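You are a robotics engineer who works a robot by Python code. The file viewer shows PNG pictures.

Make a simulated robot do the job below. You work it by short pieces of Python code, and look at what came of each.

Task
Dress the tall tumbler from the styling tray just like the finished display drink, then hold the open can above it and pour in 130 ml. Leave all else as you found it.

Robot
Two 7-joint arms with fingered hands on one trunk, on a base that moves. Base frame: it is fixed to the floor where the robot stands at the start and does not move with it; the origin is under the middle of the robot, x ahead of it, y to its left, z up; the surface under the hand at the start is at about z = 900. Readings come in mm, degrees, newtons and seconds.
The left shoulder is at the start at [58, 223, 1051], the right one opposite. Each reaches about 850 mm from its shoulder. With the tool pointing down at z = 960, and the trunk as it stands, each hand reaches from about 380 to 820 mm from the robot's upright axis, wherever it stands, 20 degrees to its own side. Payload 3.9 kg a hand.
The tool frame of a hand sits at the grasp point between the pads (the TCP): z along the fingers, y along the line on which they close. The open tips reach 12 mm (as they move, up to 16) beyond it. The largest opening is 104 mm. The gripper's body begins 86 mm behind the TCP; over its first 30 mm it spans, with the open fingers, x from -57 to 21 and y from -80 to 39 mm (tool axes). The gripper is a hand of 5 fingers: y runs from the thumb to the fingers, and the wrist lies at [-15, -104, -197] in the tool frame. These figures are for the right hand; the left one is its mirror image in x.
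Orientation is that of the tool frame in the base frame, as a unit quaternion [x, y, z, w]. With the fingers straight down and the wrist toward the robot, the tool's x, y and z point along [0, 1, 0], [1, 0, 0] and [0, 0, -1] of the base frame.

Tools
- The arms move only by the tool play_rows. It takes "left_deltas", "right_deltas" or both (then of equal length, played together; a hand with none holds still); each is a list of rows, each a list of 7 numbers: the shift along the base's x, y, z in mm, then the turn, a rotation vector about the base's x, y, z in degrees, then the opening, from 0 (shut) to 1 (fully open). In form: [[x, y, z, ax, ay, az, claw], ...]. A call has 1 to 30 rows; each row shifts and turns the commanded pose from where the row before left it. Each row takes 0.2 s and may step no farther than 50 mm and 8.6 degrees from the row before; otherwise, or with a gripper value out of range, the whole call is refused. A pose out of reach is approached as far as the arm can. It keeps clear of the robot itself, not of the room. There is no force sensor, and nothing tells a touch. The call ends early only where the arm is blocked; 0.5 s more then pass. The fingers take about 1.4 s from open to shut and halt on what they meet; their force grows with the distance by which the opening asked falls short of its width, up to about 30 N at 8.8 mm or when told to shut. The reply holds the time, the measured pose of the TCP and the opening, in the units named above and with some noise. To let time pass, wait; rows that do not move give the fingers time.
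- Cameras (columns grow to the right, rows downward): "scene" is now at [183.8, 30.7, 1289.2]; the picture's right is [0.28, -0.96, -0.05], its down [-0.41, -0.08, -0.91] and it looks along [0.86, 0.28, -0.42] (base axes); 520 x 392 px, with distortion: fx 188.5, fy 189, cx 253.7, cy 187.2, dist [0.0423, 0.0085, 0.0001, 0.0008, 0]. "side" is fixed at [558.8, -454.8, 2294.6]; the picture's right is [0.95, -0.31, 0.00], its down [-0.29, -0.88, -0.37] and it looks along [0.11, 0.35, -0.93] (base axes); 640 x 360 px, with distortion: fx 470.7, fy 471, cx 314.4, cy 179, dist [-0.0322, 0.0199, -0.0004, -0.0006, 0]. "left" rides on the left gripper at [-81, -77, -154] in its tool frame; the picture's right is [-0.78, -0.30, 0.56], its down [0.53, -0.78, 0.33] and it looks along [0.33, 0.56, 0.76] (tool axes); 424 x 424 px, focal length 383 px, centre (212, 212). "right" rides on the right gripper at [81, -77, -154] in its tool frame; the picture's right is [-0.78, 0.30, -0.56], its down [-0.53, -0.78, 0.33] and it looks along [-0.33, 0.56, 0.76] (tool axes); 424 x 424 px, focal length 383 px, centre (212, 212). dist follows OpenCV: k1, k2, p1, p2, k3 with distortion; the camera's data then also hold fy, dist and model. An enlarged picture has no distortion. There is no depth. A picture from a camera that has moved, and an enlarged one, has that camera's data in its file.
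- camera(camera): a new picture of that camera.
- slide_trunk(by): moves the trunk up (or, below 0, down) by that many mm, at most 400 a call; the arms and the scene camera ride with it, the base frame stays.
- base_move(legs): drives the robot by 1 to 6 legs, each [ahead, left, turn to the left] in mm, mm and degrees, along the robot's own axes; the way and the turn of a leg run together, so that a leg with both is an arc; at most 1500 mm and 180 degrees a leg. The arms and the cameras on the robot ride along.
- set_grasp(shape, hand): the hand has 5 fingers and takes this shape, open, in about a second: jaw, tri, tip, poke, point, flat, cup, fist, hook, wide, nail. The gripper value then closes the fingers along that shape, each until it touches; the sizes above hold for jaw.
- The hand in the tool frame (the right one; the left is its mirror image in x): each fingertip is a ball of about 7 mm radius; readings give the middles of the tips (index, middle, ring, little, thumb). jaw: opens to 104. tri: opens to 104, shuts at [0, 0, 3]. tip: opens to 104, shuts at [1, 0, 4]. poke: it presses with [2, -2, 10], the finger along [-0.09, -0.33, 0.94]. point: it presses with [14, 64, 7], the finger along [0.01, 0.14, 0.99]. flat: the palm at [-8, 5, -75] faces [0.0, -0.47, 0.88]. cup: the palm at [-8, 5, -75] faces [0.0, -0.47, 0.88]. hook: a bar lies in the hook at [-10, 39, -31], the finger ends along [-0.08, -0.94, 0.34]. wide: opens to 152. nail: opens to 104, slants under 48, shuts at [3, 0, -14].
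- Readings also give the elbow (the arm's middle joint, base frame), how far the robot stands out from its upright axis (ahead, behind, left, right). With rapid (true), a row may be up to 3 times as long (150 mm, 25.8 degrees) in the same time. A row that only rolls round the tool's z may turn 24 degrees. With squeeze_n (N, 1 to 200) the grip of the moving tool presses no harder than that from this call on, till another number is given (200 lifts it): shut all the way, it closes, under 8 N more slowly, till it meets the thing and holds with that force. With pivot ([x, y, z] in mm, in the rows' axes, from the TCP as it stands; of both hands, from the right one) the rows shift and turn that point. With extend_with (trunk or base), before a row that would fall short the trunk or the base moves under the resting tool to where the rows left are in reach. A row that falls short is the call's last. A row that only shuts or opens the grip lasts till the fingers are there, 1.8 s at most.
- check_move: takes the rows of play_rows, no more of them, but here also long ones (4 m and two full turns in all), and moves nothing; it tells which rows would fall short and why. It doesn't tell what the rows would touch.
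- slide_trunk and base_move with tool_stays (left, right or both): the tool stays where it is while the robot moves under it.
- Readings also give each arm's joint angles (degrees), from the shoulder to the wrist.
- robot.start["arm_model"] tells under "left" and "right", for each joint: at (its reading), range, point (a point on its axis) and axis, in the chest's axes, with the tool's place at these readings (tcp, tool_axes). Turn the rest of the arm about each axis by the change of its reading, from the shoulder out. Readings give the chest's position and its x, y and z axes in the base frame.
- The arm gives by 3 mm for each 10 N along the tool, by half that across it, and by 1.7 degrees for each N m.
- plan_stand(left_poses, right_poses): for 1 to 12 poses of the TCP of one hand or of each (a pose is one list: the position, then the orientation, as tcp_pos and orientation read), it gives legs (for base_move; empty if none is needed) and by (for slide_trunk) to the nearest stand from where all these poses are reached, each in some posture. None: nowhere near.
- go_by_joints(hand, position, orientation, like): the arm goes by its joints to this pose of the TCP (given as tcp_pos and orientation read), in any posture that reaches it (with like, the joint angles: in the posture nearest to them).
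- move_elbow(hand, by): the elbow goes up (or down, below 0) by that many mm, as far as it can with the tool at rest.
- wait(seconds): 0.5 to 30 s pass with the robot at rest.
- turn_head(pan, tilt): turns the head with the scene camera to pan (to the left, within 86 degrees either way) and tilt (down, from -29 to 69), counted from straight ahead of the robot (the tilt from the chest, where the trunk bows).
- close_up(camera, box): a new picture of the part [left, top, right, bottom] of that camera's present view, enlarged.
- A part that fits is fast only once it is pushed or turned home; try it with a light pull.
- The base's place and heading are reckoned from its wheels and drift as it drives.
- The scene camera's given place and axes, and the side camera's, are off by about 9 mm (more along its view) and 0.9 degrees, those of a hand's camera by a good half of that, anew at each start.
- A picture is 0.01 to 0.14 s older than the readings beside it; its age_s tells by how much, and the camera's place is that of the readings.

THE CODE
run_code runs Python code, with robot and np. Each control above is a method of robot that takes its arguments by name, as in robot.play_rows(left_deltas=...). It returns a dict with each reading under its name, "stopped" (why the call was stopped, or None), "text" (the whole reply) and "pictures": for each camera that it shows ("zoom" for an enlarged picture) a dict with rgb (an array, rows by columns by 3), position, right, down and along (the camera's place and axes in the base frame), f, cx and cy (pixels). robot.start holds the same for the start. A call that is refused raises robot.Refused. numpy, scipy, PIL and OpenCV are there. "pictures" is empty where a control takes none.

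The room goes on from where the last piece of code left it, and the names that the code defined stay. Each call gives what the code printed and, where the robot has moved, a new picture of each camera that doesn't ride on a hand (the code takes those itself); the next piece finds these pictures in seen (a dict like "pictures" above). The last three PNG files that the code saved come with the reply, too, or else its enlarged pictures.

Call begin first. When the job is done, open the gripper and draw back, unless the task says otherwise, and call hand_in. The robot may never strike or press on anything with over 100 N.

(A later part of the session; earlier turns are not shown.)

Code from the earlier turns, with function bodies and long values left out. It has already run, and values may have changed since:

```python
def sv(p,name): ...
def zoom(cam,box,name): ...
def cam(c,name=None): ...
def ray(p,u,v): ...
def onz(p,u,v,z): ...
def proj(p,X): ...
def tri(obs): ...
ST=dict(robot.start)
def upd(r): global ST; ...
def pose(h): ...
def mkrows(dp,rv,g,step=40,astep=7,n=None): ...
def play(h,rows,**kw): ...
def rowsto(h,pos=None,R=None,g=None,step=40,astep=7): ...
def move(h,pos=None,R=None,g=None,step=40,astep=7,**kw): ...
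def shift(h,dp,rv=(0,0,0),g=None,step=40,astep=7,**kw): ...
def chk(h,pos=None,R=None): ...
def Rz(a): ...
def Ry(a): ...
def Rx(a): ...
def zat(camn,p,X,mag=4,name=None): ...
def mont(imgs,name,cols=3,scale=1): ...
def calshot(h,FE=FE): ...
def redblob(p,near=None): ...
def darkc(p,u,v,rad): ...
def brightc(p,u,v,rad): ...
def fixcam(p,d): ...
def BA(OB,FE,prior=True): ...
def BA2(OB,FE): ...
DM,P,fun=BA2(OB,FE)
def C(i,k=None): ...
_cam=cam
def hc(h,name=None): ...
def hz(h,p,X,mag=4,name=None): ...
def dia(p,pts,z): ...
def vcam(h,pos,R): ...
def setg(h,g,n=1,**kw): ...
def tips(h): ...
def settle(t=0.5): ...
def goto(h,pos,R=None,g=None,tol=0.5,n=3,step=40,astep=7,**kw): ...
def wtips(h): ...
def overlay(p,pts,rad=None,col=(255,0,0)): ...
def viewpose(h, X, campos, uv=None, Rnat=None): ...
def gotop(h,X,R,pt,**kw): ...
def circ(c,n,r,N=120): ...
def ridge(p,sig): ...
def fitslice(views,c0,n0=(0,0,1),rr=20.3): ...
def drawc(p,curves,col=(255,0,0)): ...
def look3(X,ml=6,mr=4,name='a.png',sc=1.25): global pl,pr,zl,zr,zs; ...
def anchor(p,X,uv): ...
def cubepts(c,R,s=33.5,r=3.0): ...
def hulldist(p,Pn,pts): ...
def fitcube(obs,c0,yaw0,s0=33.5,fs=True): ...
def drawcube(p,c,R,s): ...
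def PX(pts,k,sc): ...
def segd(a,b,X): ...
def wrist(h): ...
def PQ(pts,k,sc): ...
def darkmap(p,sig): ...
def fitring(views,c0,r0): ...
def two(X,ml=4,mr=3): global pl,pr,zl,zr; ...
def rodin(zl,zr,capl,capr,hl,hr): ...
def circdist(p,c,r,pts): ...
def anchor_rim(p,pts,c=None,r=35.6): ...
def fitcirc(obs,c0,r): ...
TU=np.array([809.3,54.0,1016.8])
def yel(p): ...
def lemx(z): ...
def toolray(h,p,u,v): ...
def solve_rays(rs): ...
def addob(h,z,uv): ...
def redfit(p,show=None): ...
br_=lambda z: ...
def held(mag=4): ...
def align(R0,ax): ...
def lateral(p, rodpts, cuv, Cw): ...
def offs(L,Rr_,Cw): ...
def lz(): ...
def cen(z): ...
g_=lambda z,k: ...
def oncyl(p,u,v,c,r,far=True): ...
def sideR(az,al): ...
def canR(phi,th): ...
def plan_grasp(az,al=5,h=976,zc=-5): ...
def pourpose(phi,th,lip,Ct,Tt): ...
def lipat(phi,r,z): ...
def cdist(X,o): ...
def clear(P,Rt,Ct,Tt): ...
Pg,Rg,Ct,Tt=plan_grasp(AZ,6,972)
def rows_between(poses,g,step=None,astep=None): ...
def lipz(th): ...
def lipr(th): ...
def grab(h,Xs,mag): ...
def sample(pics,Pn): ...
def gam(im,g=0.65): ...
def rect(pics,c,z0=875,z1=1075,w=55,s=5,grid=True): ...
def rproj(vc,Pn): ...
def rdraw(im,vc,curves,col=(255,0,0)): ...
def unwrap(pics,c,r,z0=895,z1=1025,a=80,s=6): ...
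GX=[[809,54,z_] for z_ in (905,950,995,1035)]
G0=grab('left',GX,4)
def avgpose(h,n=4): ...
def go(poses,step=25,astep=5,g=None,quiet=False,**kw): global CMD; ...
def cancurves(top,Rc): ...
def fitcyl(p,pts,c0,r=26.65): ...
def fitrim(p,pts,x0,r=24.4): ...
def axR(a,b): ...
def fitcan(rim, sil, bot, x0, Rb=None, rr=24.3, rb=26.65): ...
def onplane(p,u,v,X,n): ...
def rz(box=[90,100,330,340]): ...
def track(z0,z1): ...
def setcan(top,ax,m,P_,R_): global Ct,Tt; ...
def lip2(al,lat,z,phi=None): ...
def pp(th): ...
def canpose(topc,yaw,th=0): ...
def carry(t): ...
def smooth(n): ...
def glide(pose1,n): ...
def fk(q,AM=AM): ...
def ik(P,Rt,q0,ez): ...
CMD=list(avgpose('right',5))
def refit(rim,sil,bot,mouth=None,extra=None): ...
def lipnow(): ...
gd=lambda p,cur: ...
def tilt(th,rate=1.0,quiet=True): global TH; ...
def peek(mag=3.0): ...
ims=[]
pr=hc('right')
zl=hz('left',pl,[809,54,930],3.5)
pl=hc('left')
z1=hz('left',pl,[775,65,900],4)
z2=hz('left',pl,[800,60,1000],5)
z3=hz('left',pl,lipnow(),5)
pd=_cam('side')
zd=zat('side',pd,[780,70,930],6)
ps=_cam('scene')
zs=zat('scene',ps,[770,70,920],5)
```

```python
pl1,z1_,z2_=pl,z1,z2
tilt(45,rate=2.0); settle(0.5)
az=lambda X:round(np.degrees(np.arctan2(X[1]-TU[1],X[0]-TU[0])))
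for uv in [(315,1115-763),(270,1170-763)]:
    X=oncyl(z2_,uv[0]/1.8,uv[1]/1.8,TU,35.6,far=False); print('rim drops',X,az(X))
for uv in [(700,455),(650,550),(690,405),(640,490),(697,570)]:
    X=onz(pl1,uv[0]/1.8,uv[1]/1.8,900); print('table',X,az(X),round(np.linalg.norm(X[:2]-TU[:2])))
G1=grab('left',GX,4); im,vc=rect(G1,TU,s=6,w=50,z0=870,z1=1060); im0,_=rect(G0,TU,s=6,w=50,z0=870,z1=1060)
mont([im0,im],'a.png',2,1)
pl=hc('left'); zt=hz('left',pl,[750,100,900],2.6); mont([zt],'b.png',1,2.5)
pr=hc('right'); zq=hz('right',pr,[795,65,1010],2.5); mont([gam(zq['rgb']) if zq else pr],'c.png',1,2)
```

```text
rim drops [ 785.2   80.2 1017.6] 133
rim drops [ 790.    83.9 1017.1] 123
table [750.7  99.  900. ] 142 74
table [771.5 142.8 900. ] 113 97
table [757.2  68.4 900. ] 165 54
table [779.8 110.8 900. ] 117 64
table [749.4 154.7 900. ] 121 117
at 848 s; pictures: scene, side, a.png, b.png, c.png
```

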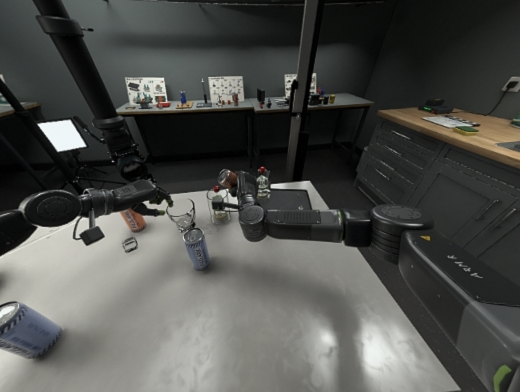

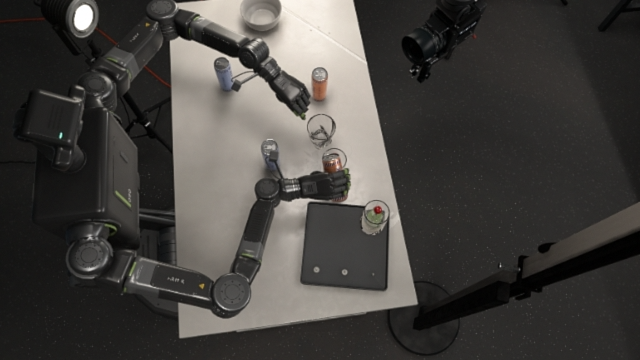

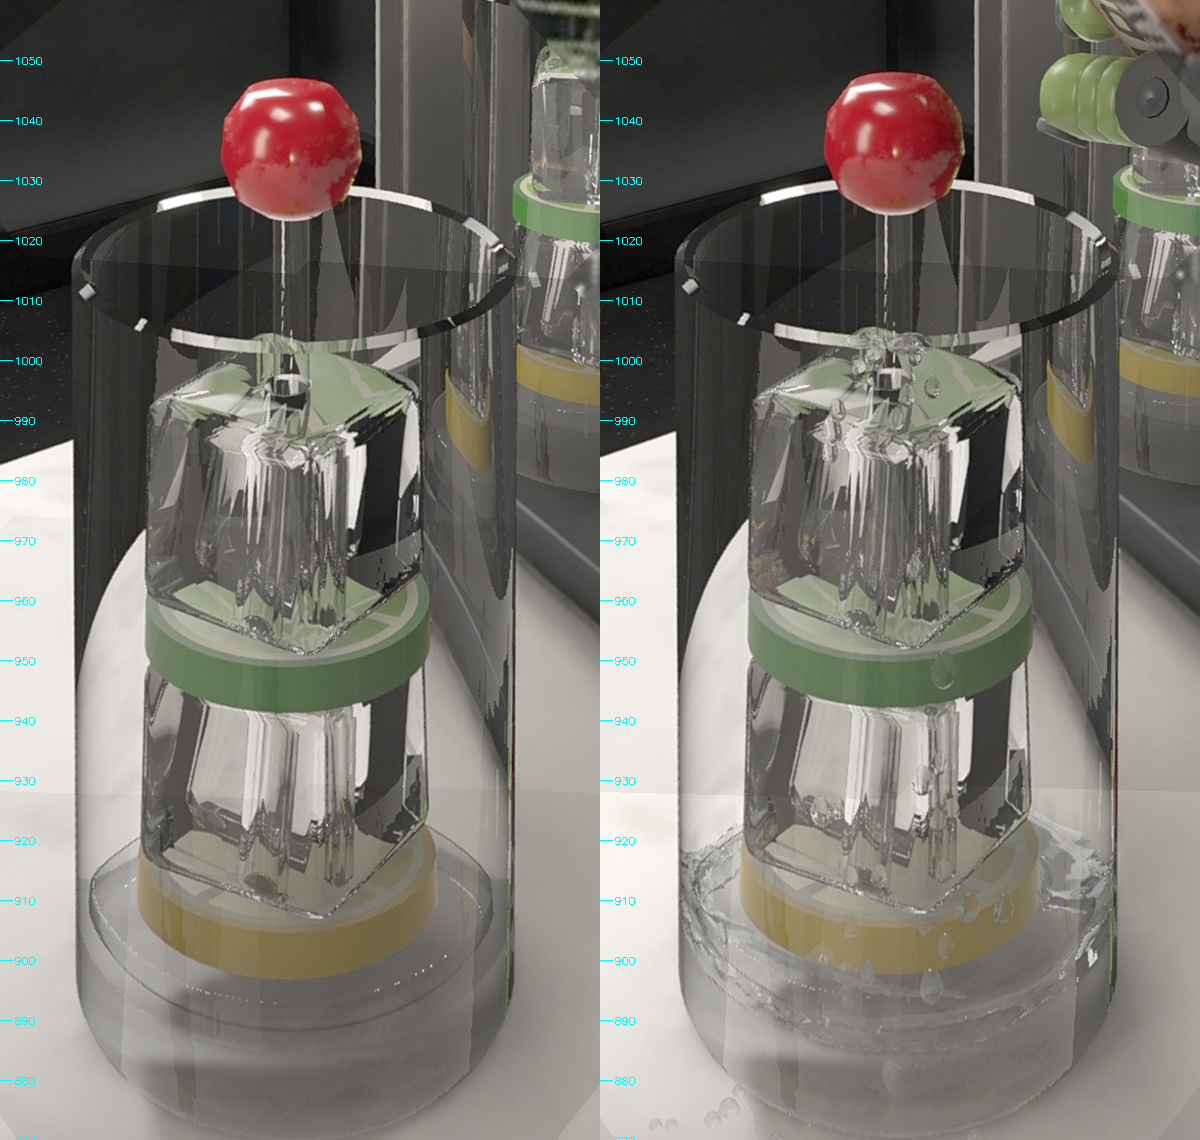

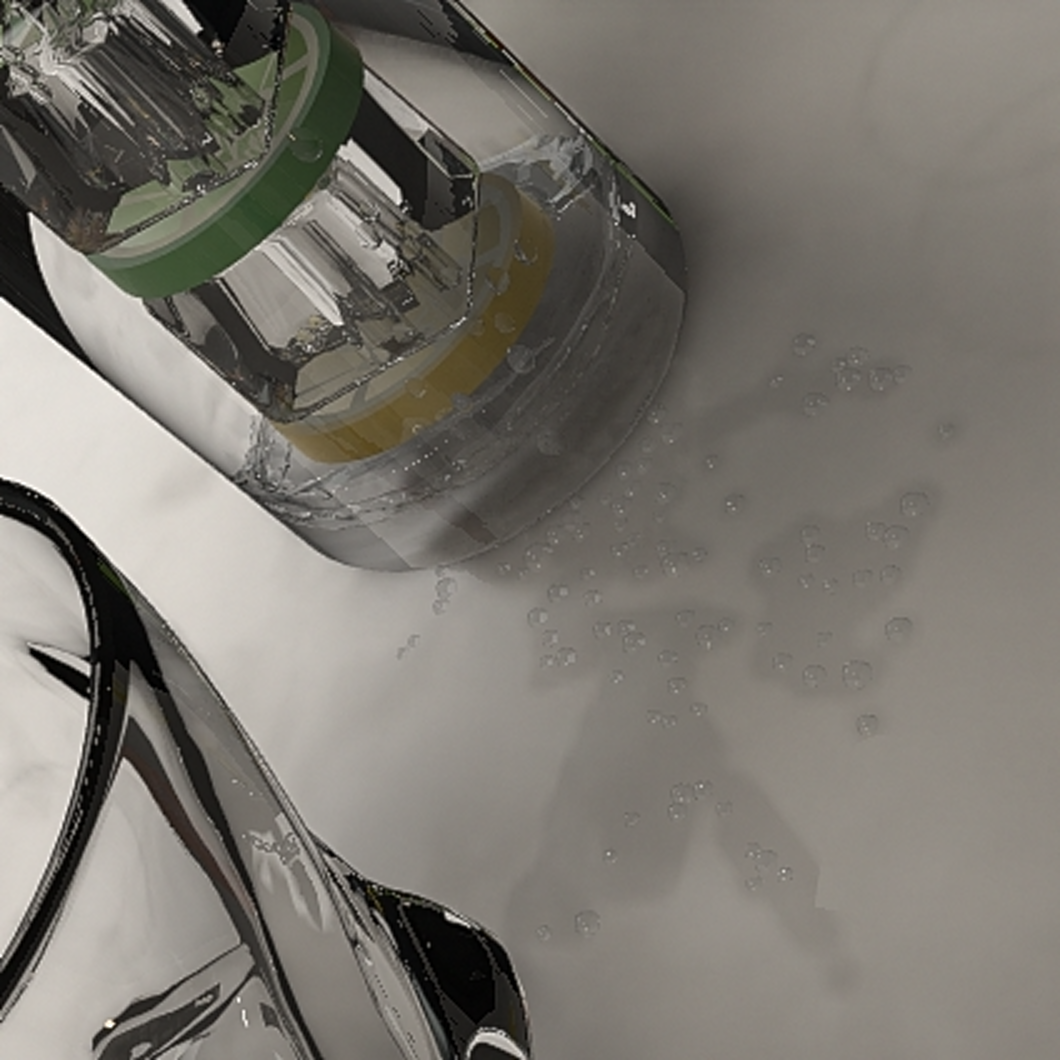

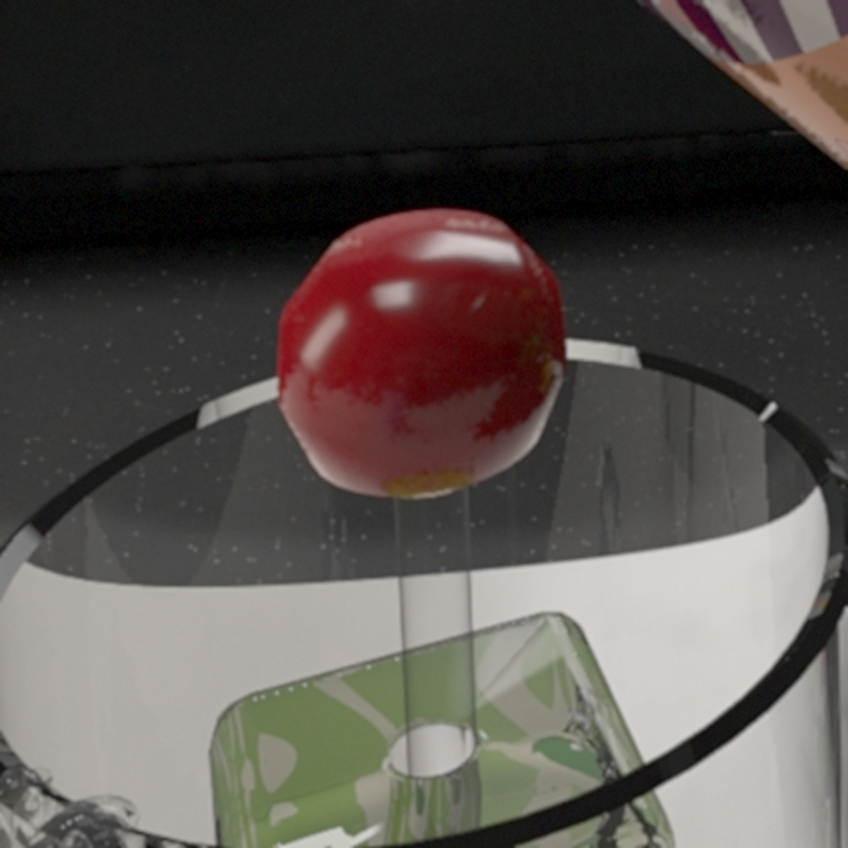

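```python
TAB=np.array([[15,-60,1110],[30,-34,1068],[40,-21,1052],[45,-17,1046],[55,-16,1040],[65,-17,1037],[80,-18,1036],[95,-18,1036]],float); LAT=21.5
for PHI in (92,97):
    for th in (15,30,40,45,50,55,65,72,80): print(PHI,th,clear(*pp(th),Ct,Tt))
PHI=92
print(robot.check_move(right_deltas=rows_between([tuple(CMD)]+[pp(t) for t in (45,55,65,75,82)],0.0))['text'][:30])
pr=hc('right'); zr=rz(); mont([gam(pr['rgb']),gam(zr['rgb'])],'a.png',2,2)
```

```text
92 15 {'tumb': ('thumbip', 33), 'cherry': ('thumbip', 47), 'disp': ('little', 37), 'blue': ('wrist', 124), 'rocks': ('thumbip', 150), 'tray': ('can', 69)}
92 30 {'tumb': ('thumbip', 13), 'cherry': ('can', 31), 'disp': ('little', 43), 'blue': ('cam', 88), 'rocks': ('thumbip', 131), 'tray': ('can', 40)}
92 40 {'tumb': ('thumbip', 10), 'cherry': ('can', 14), 'disp': ('can', 43), 'blue': ('cam', 61), 'rocks': ('can', 122), 'tray': ('can', 37)}
92 45 {'tumb': ('can', 7), 'cherry': ('can', 9), 'disp': ('can', 42), 'blue': ('cam', 51), 'rocks': ('can', 115), 'tray': ('can', 39)}
92 50 {'tumb': ('can', 7), 'cherry': ('can', 8), 'disp': ('can', 39), 'blue': ('cam', 45), 'rocks': ('can', 114), 'tray': ('can', 44)}
92 55 {'tumb': ('can', 7), 'cherry': ('can', 8), 'disp': ('can', 36), 'blue': ('cam', 39), 'rocks': ('can', 112), 'tray': ('can', 51)}
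92 65 {'tumb': ('can', 9), 'cherry': ('can', 8), 'disp': ('can', 31), 'blue': ('cam', 32), 'rocks': ('can', 112), 'tray': ('can', 68)}
92 72 {'tumb': ('can', 11), 'cherry': ('can', 8), 'disp': ('can', 29), 'blue': ('cam', 28), 'rocks': ('can', 112), 'tray': ('can', 82)}
92 80 {'tumb': ('can', 14), 'cherry': ('can', 8), 'disp': ('can', 29), 'blue': ('cam', 24), 'rocks': ('can', 112), 'tray': ('wrist', 91)}
97 15 {'tumb': ('thumbip', 33), 'cherry': ('thumbip', 47), 'disp': ('little', 29), 'blue': ('wrist', 140), 'rocks': ('thumbip', 151), 'tray': ('can', 69)}
97 30 {'tumb': ('thumbip', 13), 'cherry': ('can', 31), 'disp': ('little', 35), 'blue': ('cam', 99), 'rocks': ('thumbip', 132), 'tray': ('can', 40)}
97 40 {'tumb': ('thumbip', 10), 'cherry': ('can', 14), 'disp': ('can', 35), 'blue': ('cam', 72), 'rocks': ('can', 123), 'tray': ('can', 37)}
97 45 {'tumb': ('can', 7), 'cherry': ('can', 9), 'disp': ('can', 34), 'blue': ('cam', 62), 'rocks': ('can', 117), 'tray': ('can', 39)}
97 50 {'tumb': ('can', 7), 'cherry': ('can', 8), 'disp': ('can', 30), 'blue': ('cam', 56), 'rocks': ('can', 115), 'tray': ('can', 44)}
97 55 {'tumb': ('can', 7), 'cherry': ('can', 8), 'disp': ('can', 27), 'blue': ('cam', 51), 'rocks': ('can', 113), 'tray': ('can', 51)}
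97 65 {'tumb': ('can', 9), 'cherry': ('can', 8), 'disp': ('can', 22), 'blue': ('cam', 44), 'rocks': ('can', 113), 'tray': ('can', 68)}
97 72 {'tumb': ('can', 11), 'cherry': ('can', 8), 'disp': ('can', 20), 'blue': ('cam', 40), 'rocks': ('can', 113), 'tray': ('can', 82)}
97 80 {'tumb': ('can', 14), 'cherry': ('can', 8), 'disp': ('can', 19), 'blue': ('cam', 37), 'rocks': ('can', 113), 'tray': ('wrist', 91)}
every row is in reach
right fi
at 848 s; pictures: scene, side, a.png
```

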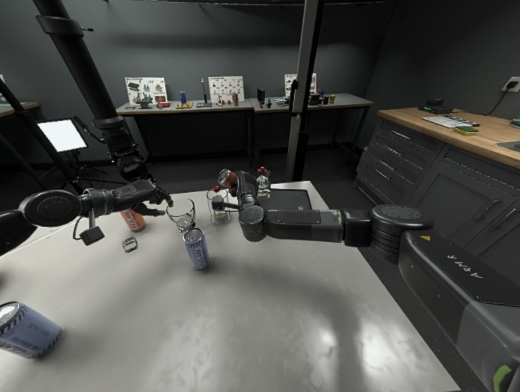

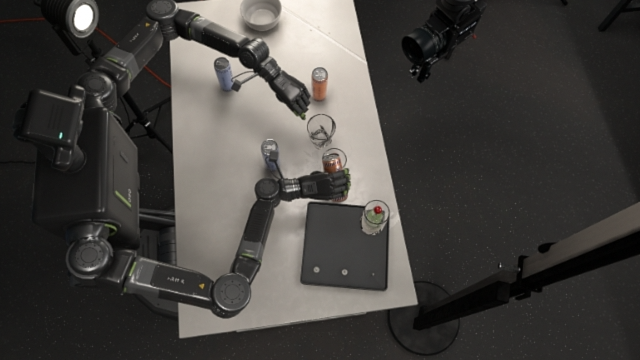

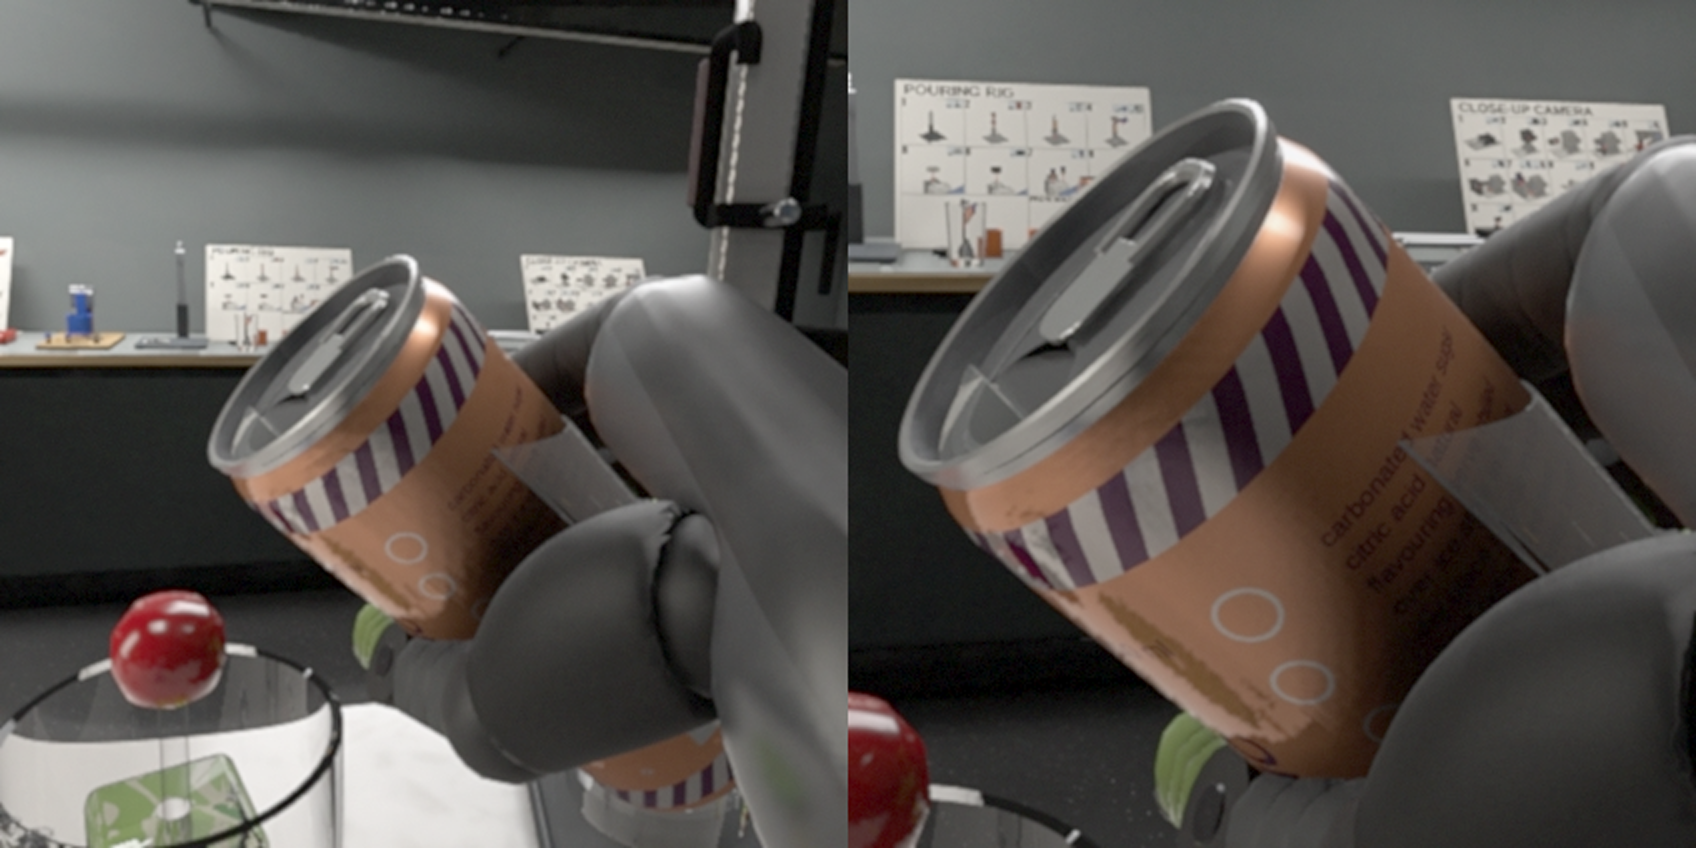

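```python
Pn,Rn=pp(45); glide((np.array([Pn[0],Pn[1],CMD[0][2]-8]),Rn),6); glide((Pn+[0,0,5],Rn),10); settle(0.6); TH=45
print(lipnow(),ST['right_joint angles'])
pl=hc('left'); zl=hz('left',pl,lipnow()-[0,0,12],3.2); pr=hc('right'); P_,R_=pose('right'); cur=cancurves(P_+R_.apply(Tt),R_*Ct)[:2]+[circ(TU,[0,0,1],35.6,200)]
cur.append(np.array([lipnow()-[0,0,k] for k in np.arange(0,lipnow()[2]-1017,1.)]))
mont([gd(zl,cur),gd(pr,cur)],'a.png',2,2)
```

```text
at [ 814.7  -14.5 1036.2] err [ 0.1 -1.7 -1.6] ang 0.43 elbow [421.8, -264.6, 1121.4] w 21.9 t 849.6
at [ 814.5  -13.  1011.1] err [-0.1 -0.2 -1.7] ang 0.31 elbow [418.5, -259.3, 1108.5] w 21.2 t 851.9
[ 788.6   35.9 1049.5] [69.6, 23.0, -94.2, 87.5, 155.0, 65.1, -41.5]
at 853 s; pictures: scene, side, a.png
```

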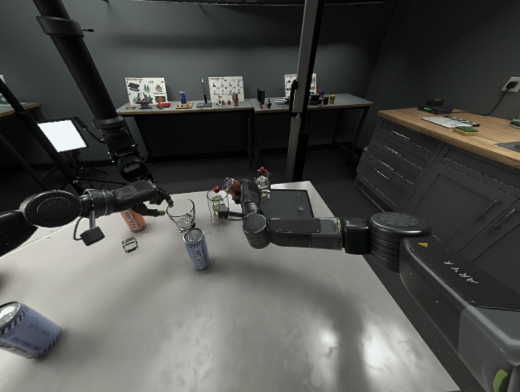

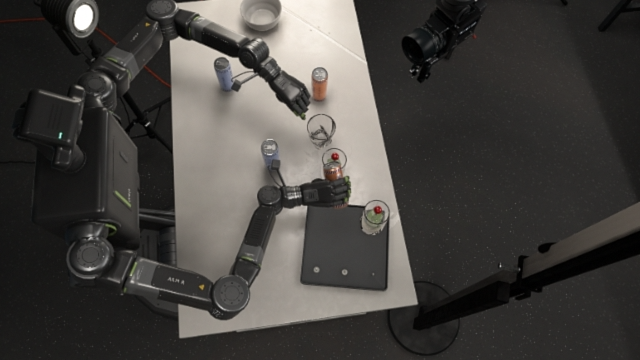

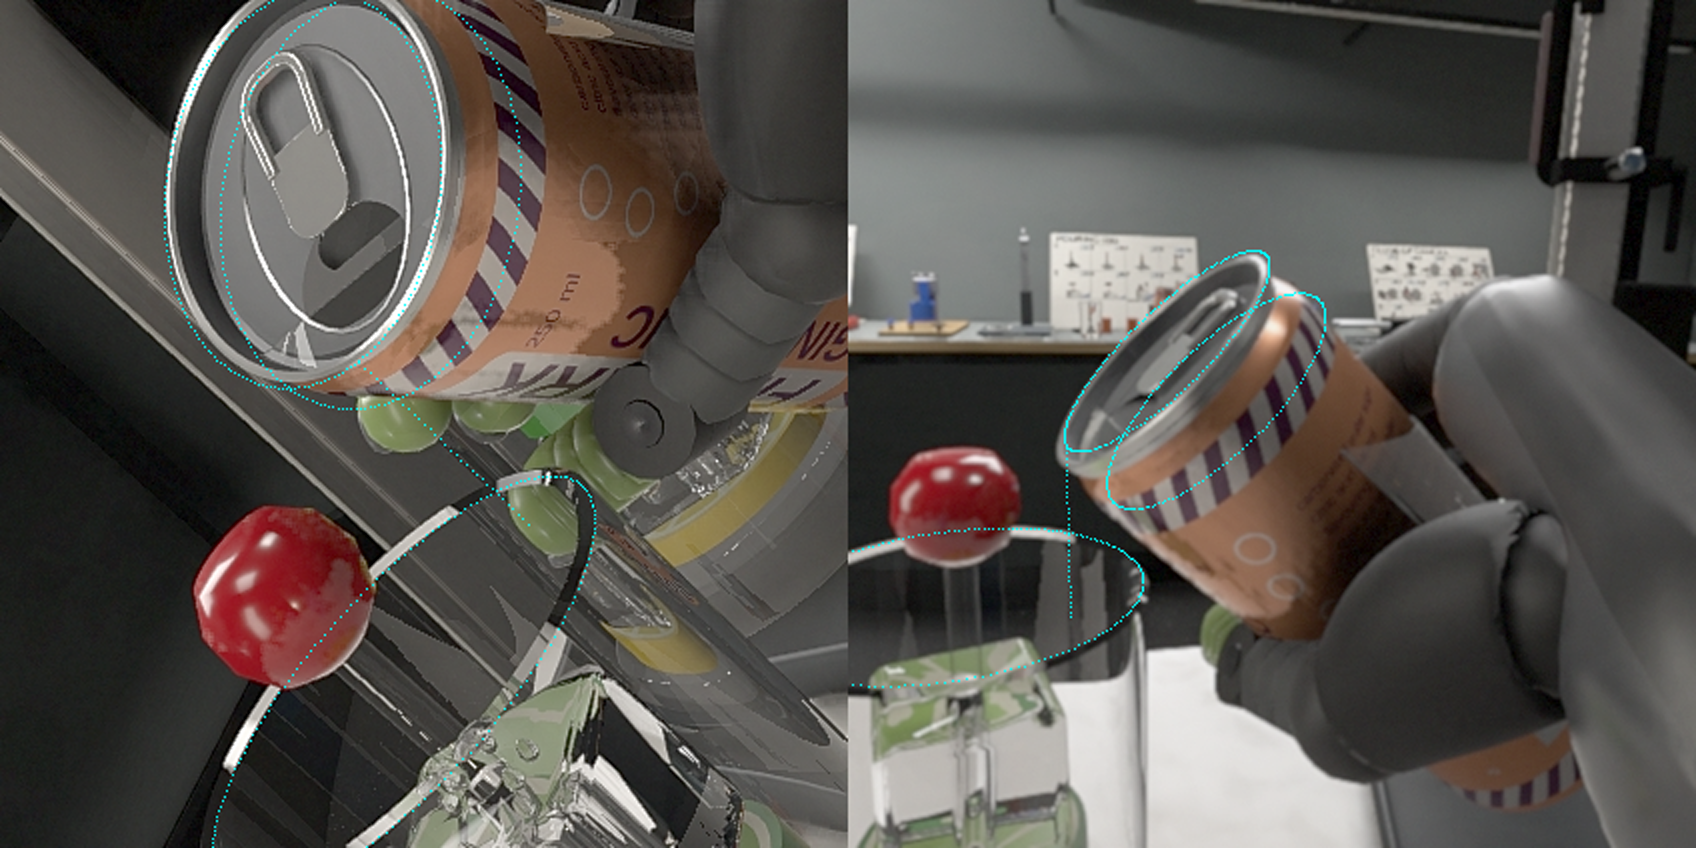

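```python
TAB=np.array([[15,-60,1110],[30,-34,1068],[40,-21,1056],[45,-17,1051],[50,-14.5,1046],[55,-14.5,1043],[65,-16,1040],[80,-17,1039],[95,-17,1039]],float); LAT=21.0
for th in (50,55,65,75): print(th,clear(*pp(th),Ct,Tt))
def rq(box=[0,170,230,400]):
    r=robot.close_up(camera='right',box=box); return fixcam(r['pictures']['zoom'],DM['right'])
tilt(50,rate=1.0); settle(0.5)
ims=[]
for th in (51.5,53):
    tilt(th,rate=1.5)
    for k in range(3): ims.append(gam(rq()['rgb']))
pl=hc('left'); zl=hz('left',pl,[800,60,1005],3.2); zt=hz('left',pl,[790,70,915],2.6)
mont(ims+[gam(zl['rgb']),zt],'a.png',4,1); print(ST['t'])
```

```text
50 {'tumb': ('can', 8), 'cherry': ('can', 7), 'disp': ('can', 40), 'blue': ('cam', 45), 'rocks': ('can', 113), 'tray': ('can', 47)}
55 {'tumb': ('can', 8), 'cherry': ('can', 6), 'disp': ('can', 36), 'blue': ('cam', 40), 'rocks': ('can', 112), 'tray': ('can', 54)}
65 {'tumb': ('can', 11), 'cherry': ('can', 7), 'disp': ('can', 31), 'blue': ('cam', 32), 'rocks': ('can', 112), 'tray': ('can', 71)}
75 {'tumb': ('can', 15), 'cherry': ('can', 7), 'disp': ('can', 29), 'blue': ('cam', 27), 'rocks': ('can', 112), 'tray': ('wrist', 90)}
856.6
at 858 s; pictures: scene, side, a.png
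```

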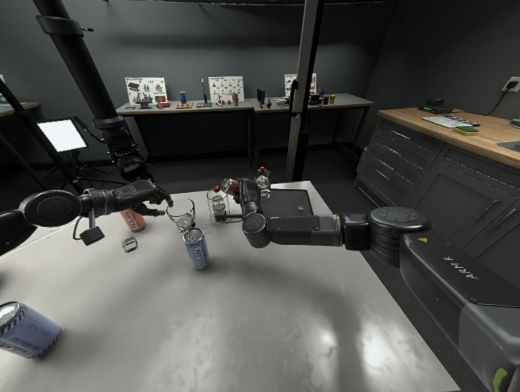

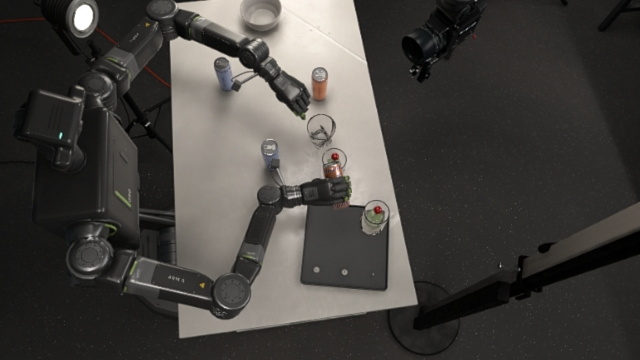

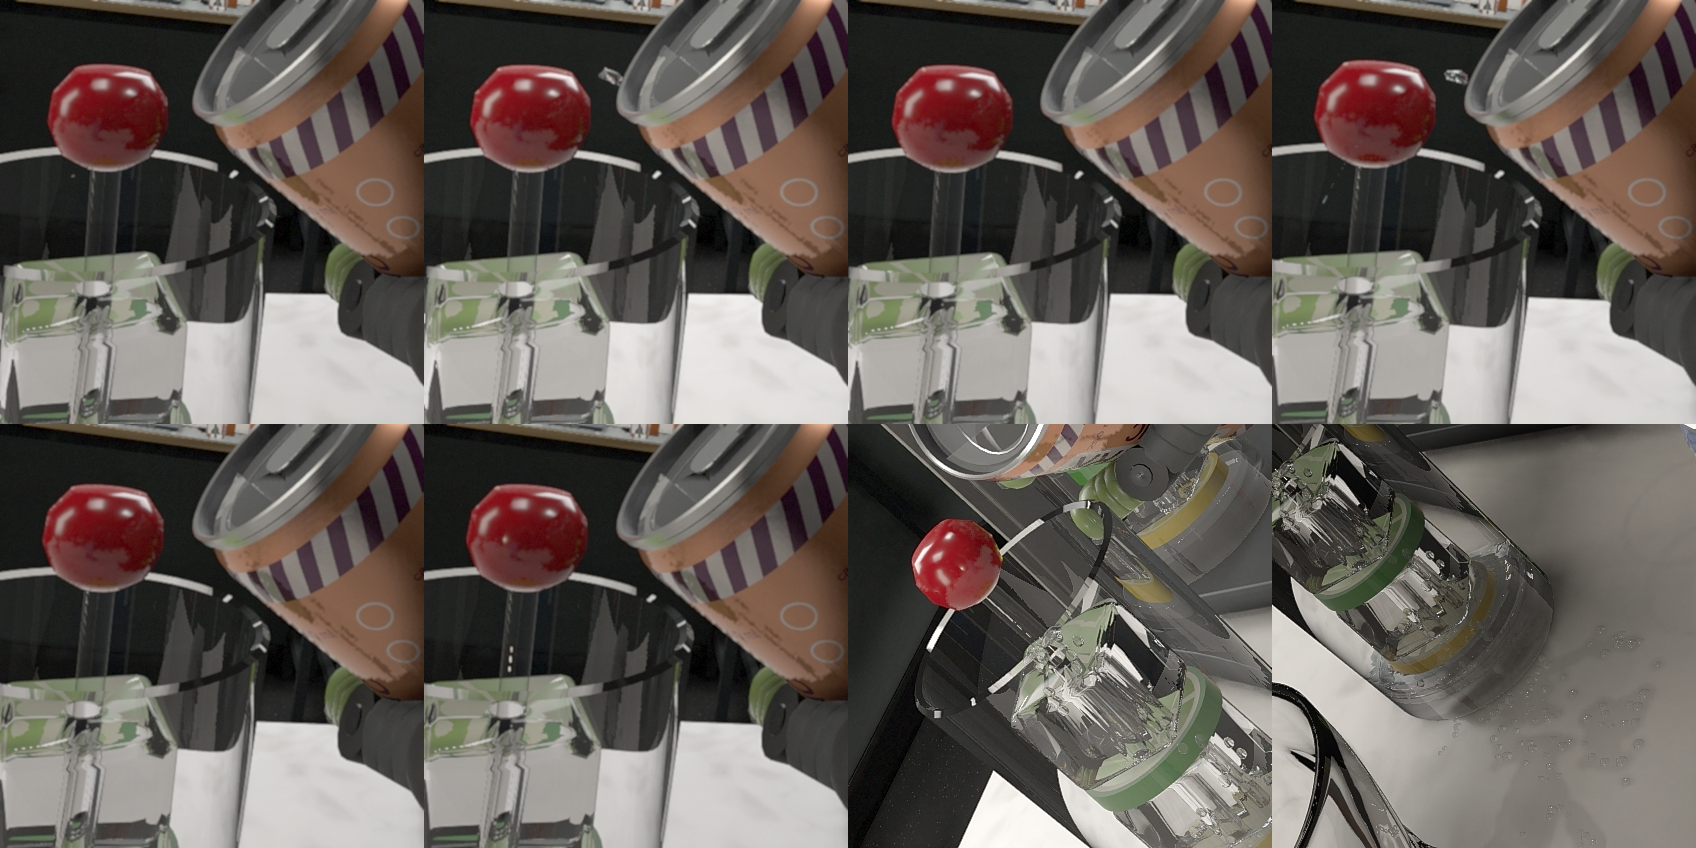

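```python
TAB[4:,1]=[-16,-17,-18,-18,-18]
u,v=proj(pl,[785,70,905]); TB=[float(u-95),float(v-95),float(min(u+95,424)),float(v+95)]; TB[0]=TB[2]-190
def tz():
    r=robot.close_up(camera='left',box=TB); return fixcam(r['pictures']['zoom'],DM['left'])
T_a=tz()
ims=[]
tilt(57,rate=1.0)
ims.append(gam(rq()['rgb'])); pl=hc('left'); ims.append(gam(hz('left',pl,[800,60,1010],3.2)['rgb'])); ims.append(gam(rq()['rgb']))
settle(2); ims.append(gam(rq()['rgb'])); T_b=tz()
mont(ims+[T_a,T_b],'a.png',3,1.3); print(ST['t'])
```

```text
862.5
at 862 s; pictures: scene, side, a.png
```

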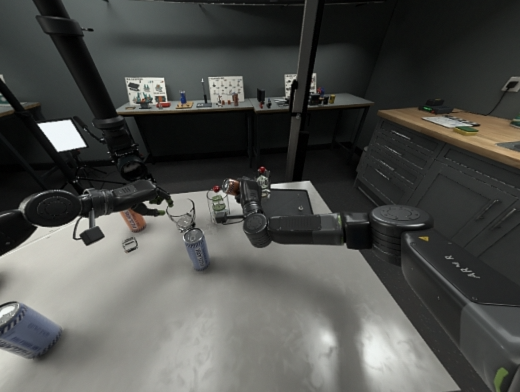

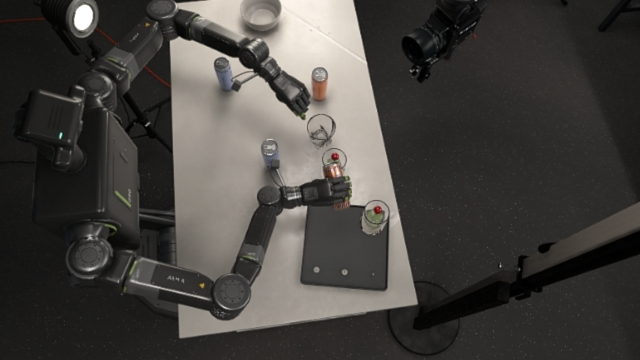

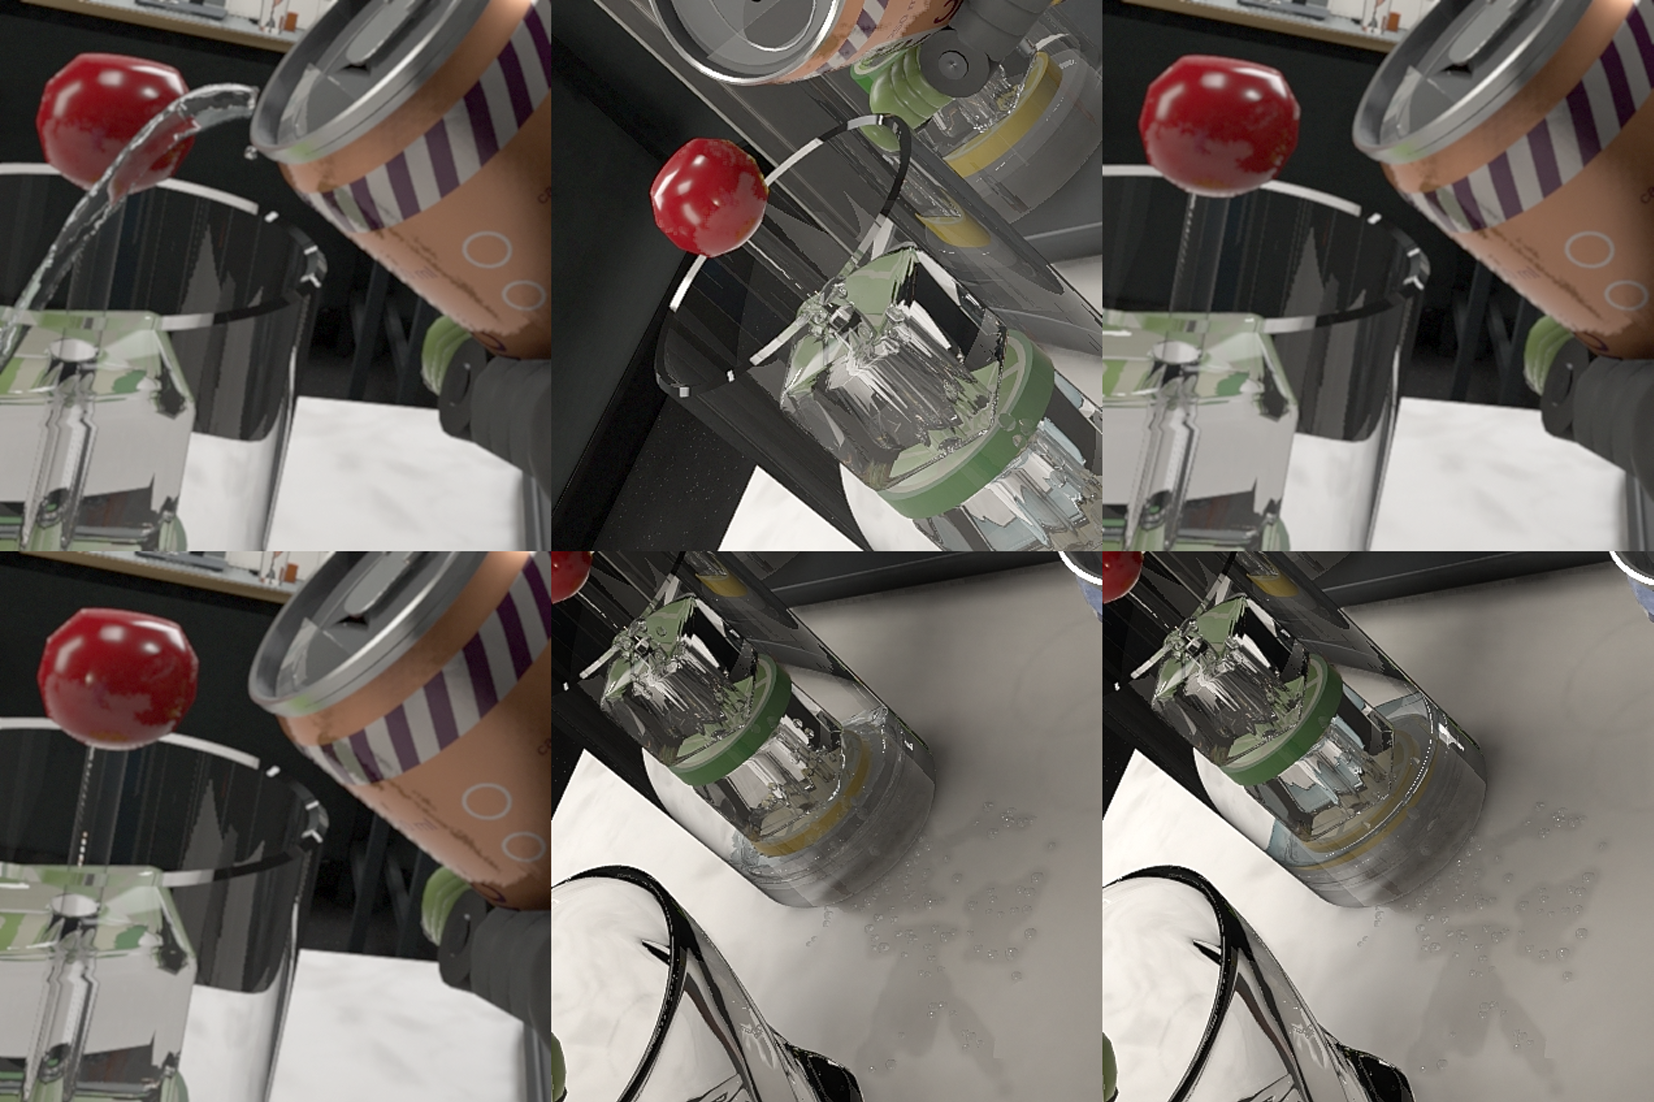

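```python
def theta_now():
    P_,R_=pose('right'); return np.degrees(np.arccos((R_*Ct).apply([0,0,1])[2]))
def level_view(zc,name='a.png',half=22,s=10,r=33.8):
    G=grab('left',[[809-12,54+14,zc],[809+12,54+30,zc],[809-30,54-10,zc],[809,54,zc+8],[809,54,zc-10]],6)+grab('left',[[809,54,1015]],3.6)
    im,vc=rect(G,TU,s=s,w=42,z0=zc-half-14,z1=zc+half)
    un=unwrap(G,TU,r,zc-half-7,zc+half+7,75,s)
    mont([im,un],name,2,1); return G
LOG=[]
print(theta_now(),TH); G2=level_view(922); LOG.append([TH,theta_now()])
im,vc=rect(G2,TU,s=8,w=42,z0=995,z1=1050); mont([rdraw(im,vc,[circ(TU,[0,0,1],35.6,400)])],'b.png',1,1.5)
```

```text
57.03582964174748 57
at 862 s; pictures: a.png, b.png
```

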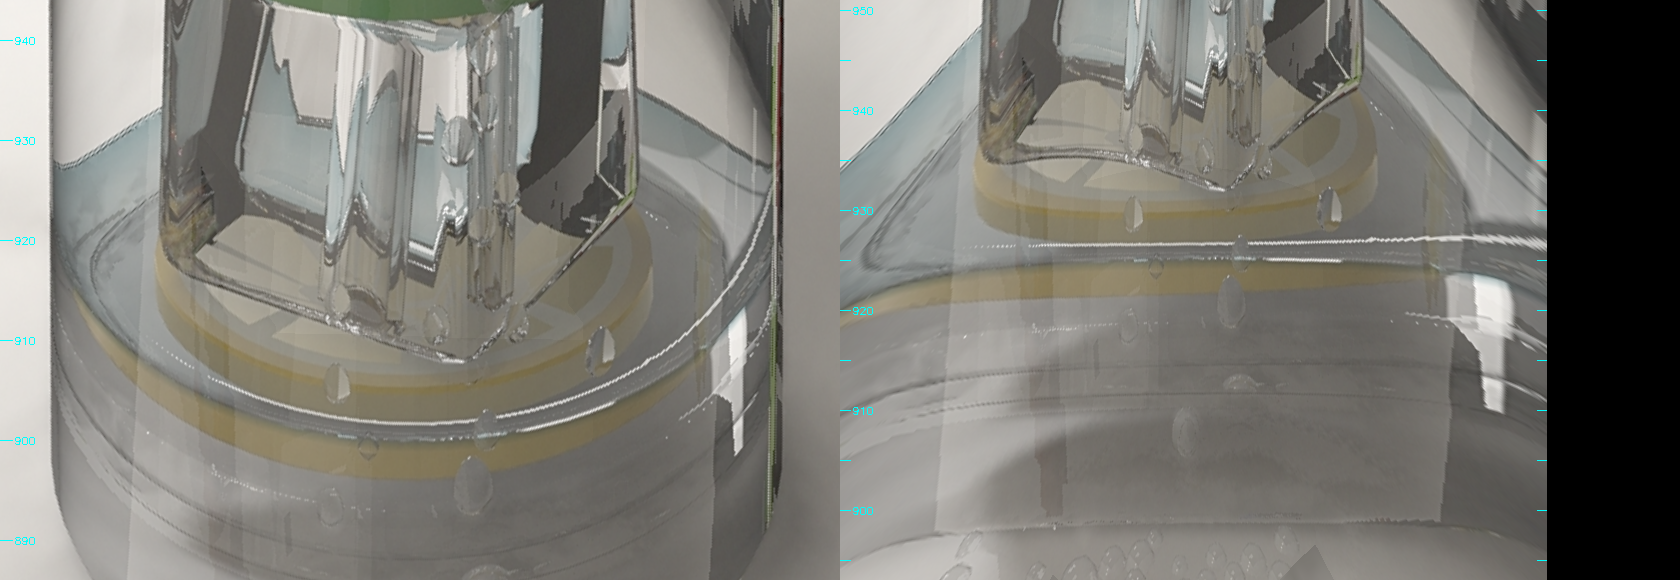

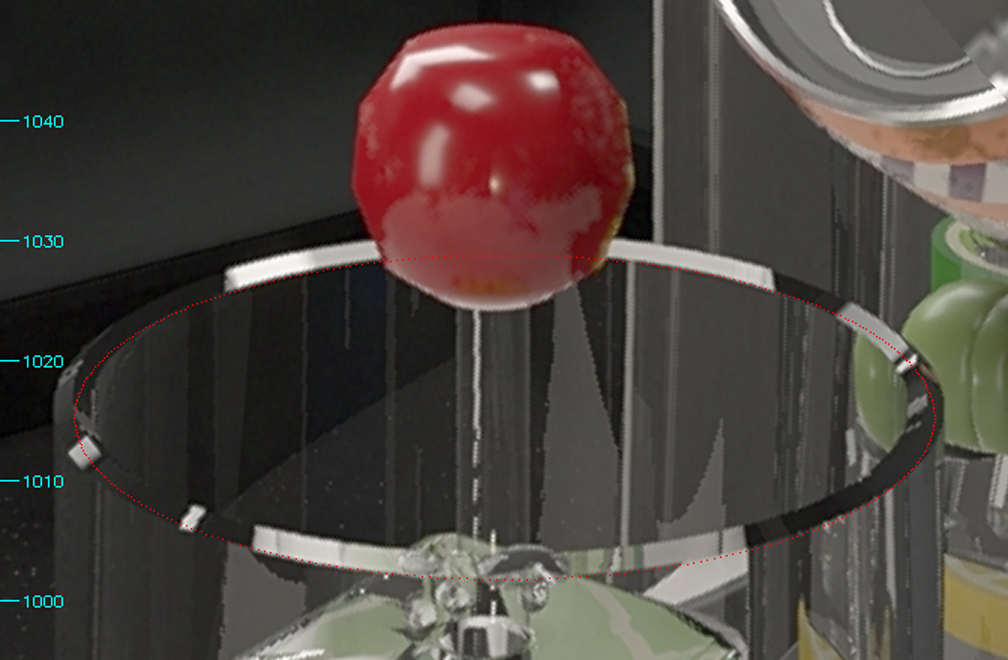

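```python
TAB=np.array([[15,-60,1110],[30,-34,1068],[40,-22,1056],[45,-19,1051],[50,-18,1046],[57,-17.3,1042.4],[59,-19,1041.5],[65,-19.5,1039],[80,-19.5,1038],[95,-19.5,1038]],float)
LREF={k:np.array(G0[-1][k]) for k in ('position','right','down','along')}
print([np.abs(np.array(G0[0][k])-LREF[k]).max() for k in LREF])
_grab=grab
def grab(h,Xs,mag):
    out=_grab(h,Xs,mag)
    return [{**q,**LREF} for q in out] if (h=='left' and LREF) else out
tilt(63,rate=0.4); a1=gam(rq()['rgb']); settle(4); a2=gam(rq()['rgb']); T_c=tz()
print(theta_now(),TH); G3=level_view(928); LOG.append([TH,theta_now()])
im,vc=rect(G3,TU,s=5,w=42,z0=985,z1=1070); mont([a1,a2,T_c,rdraw(im,vc,[circ(TU,[0,0,1],35.6,400)])],'b.png',4,1)
```

```text
[np.float64(0.0), np.float64(0.0), np.float64(0.0), np.float64(0.0)]
63.04599556092154 63
at 870 s; pictures: scene, side, a.png, b.png
```

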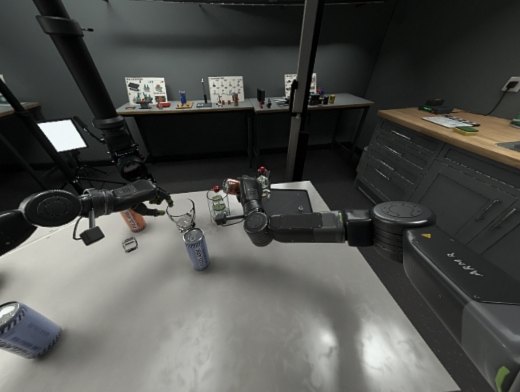

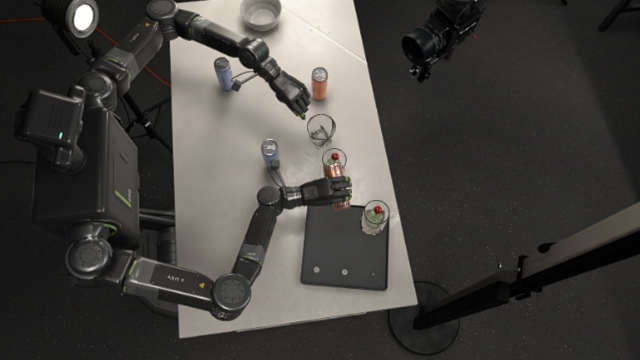

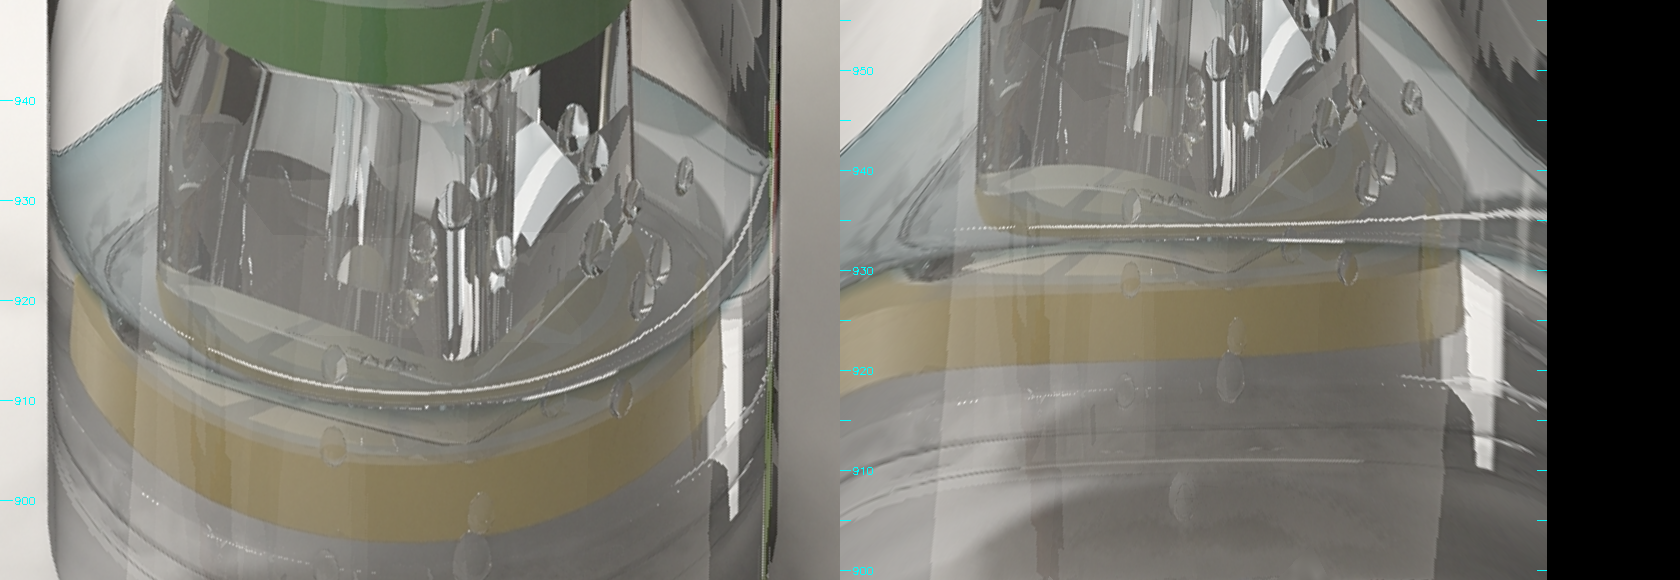

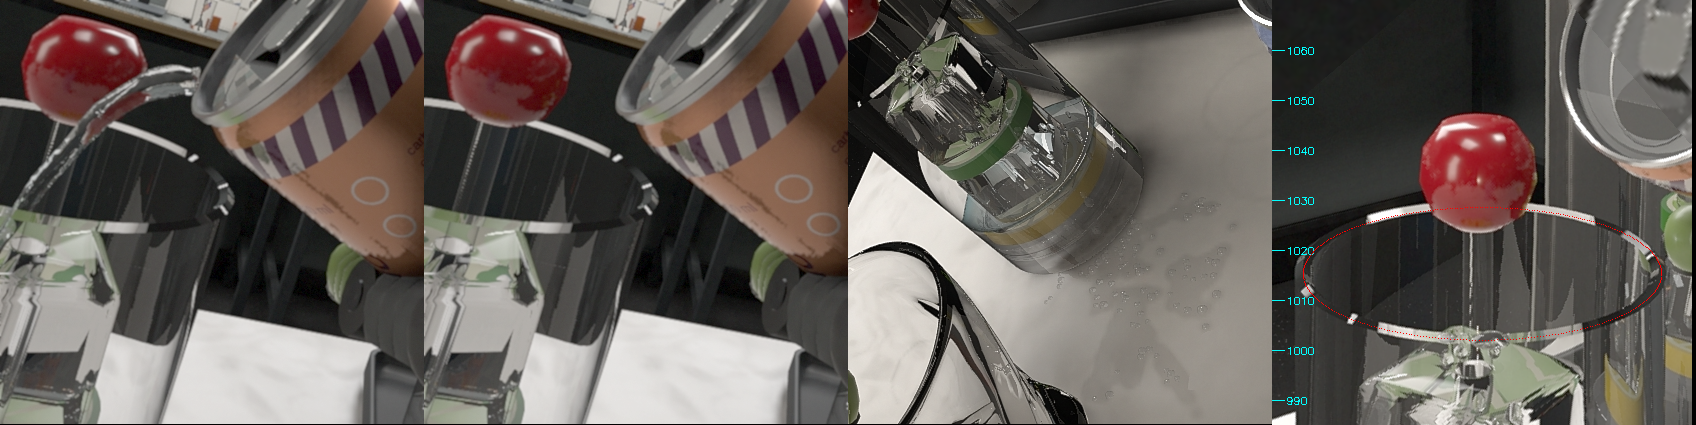

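```python
tilt(67,rate=0.3); a1=gam(rq()['rgb']); settle(4); a2=gam(rq()['rgb']); T_c=tz()
print(theta_now(),TH); G4=level_view(938); LOG.append([TH,theta_now()])
pl=hc('left'); zc=hz('left',pl,lipnow()+[0,0,18],5); LID67=(zc,pose('right'))
mont([a1,a2,T_c,gam(zc['rgb'])],'b.png',4,1)
```

```text
67.13399843977462 67
at 877 s; pictures: scene, side, a.png, b.png
```

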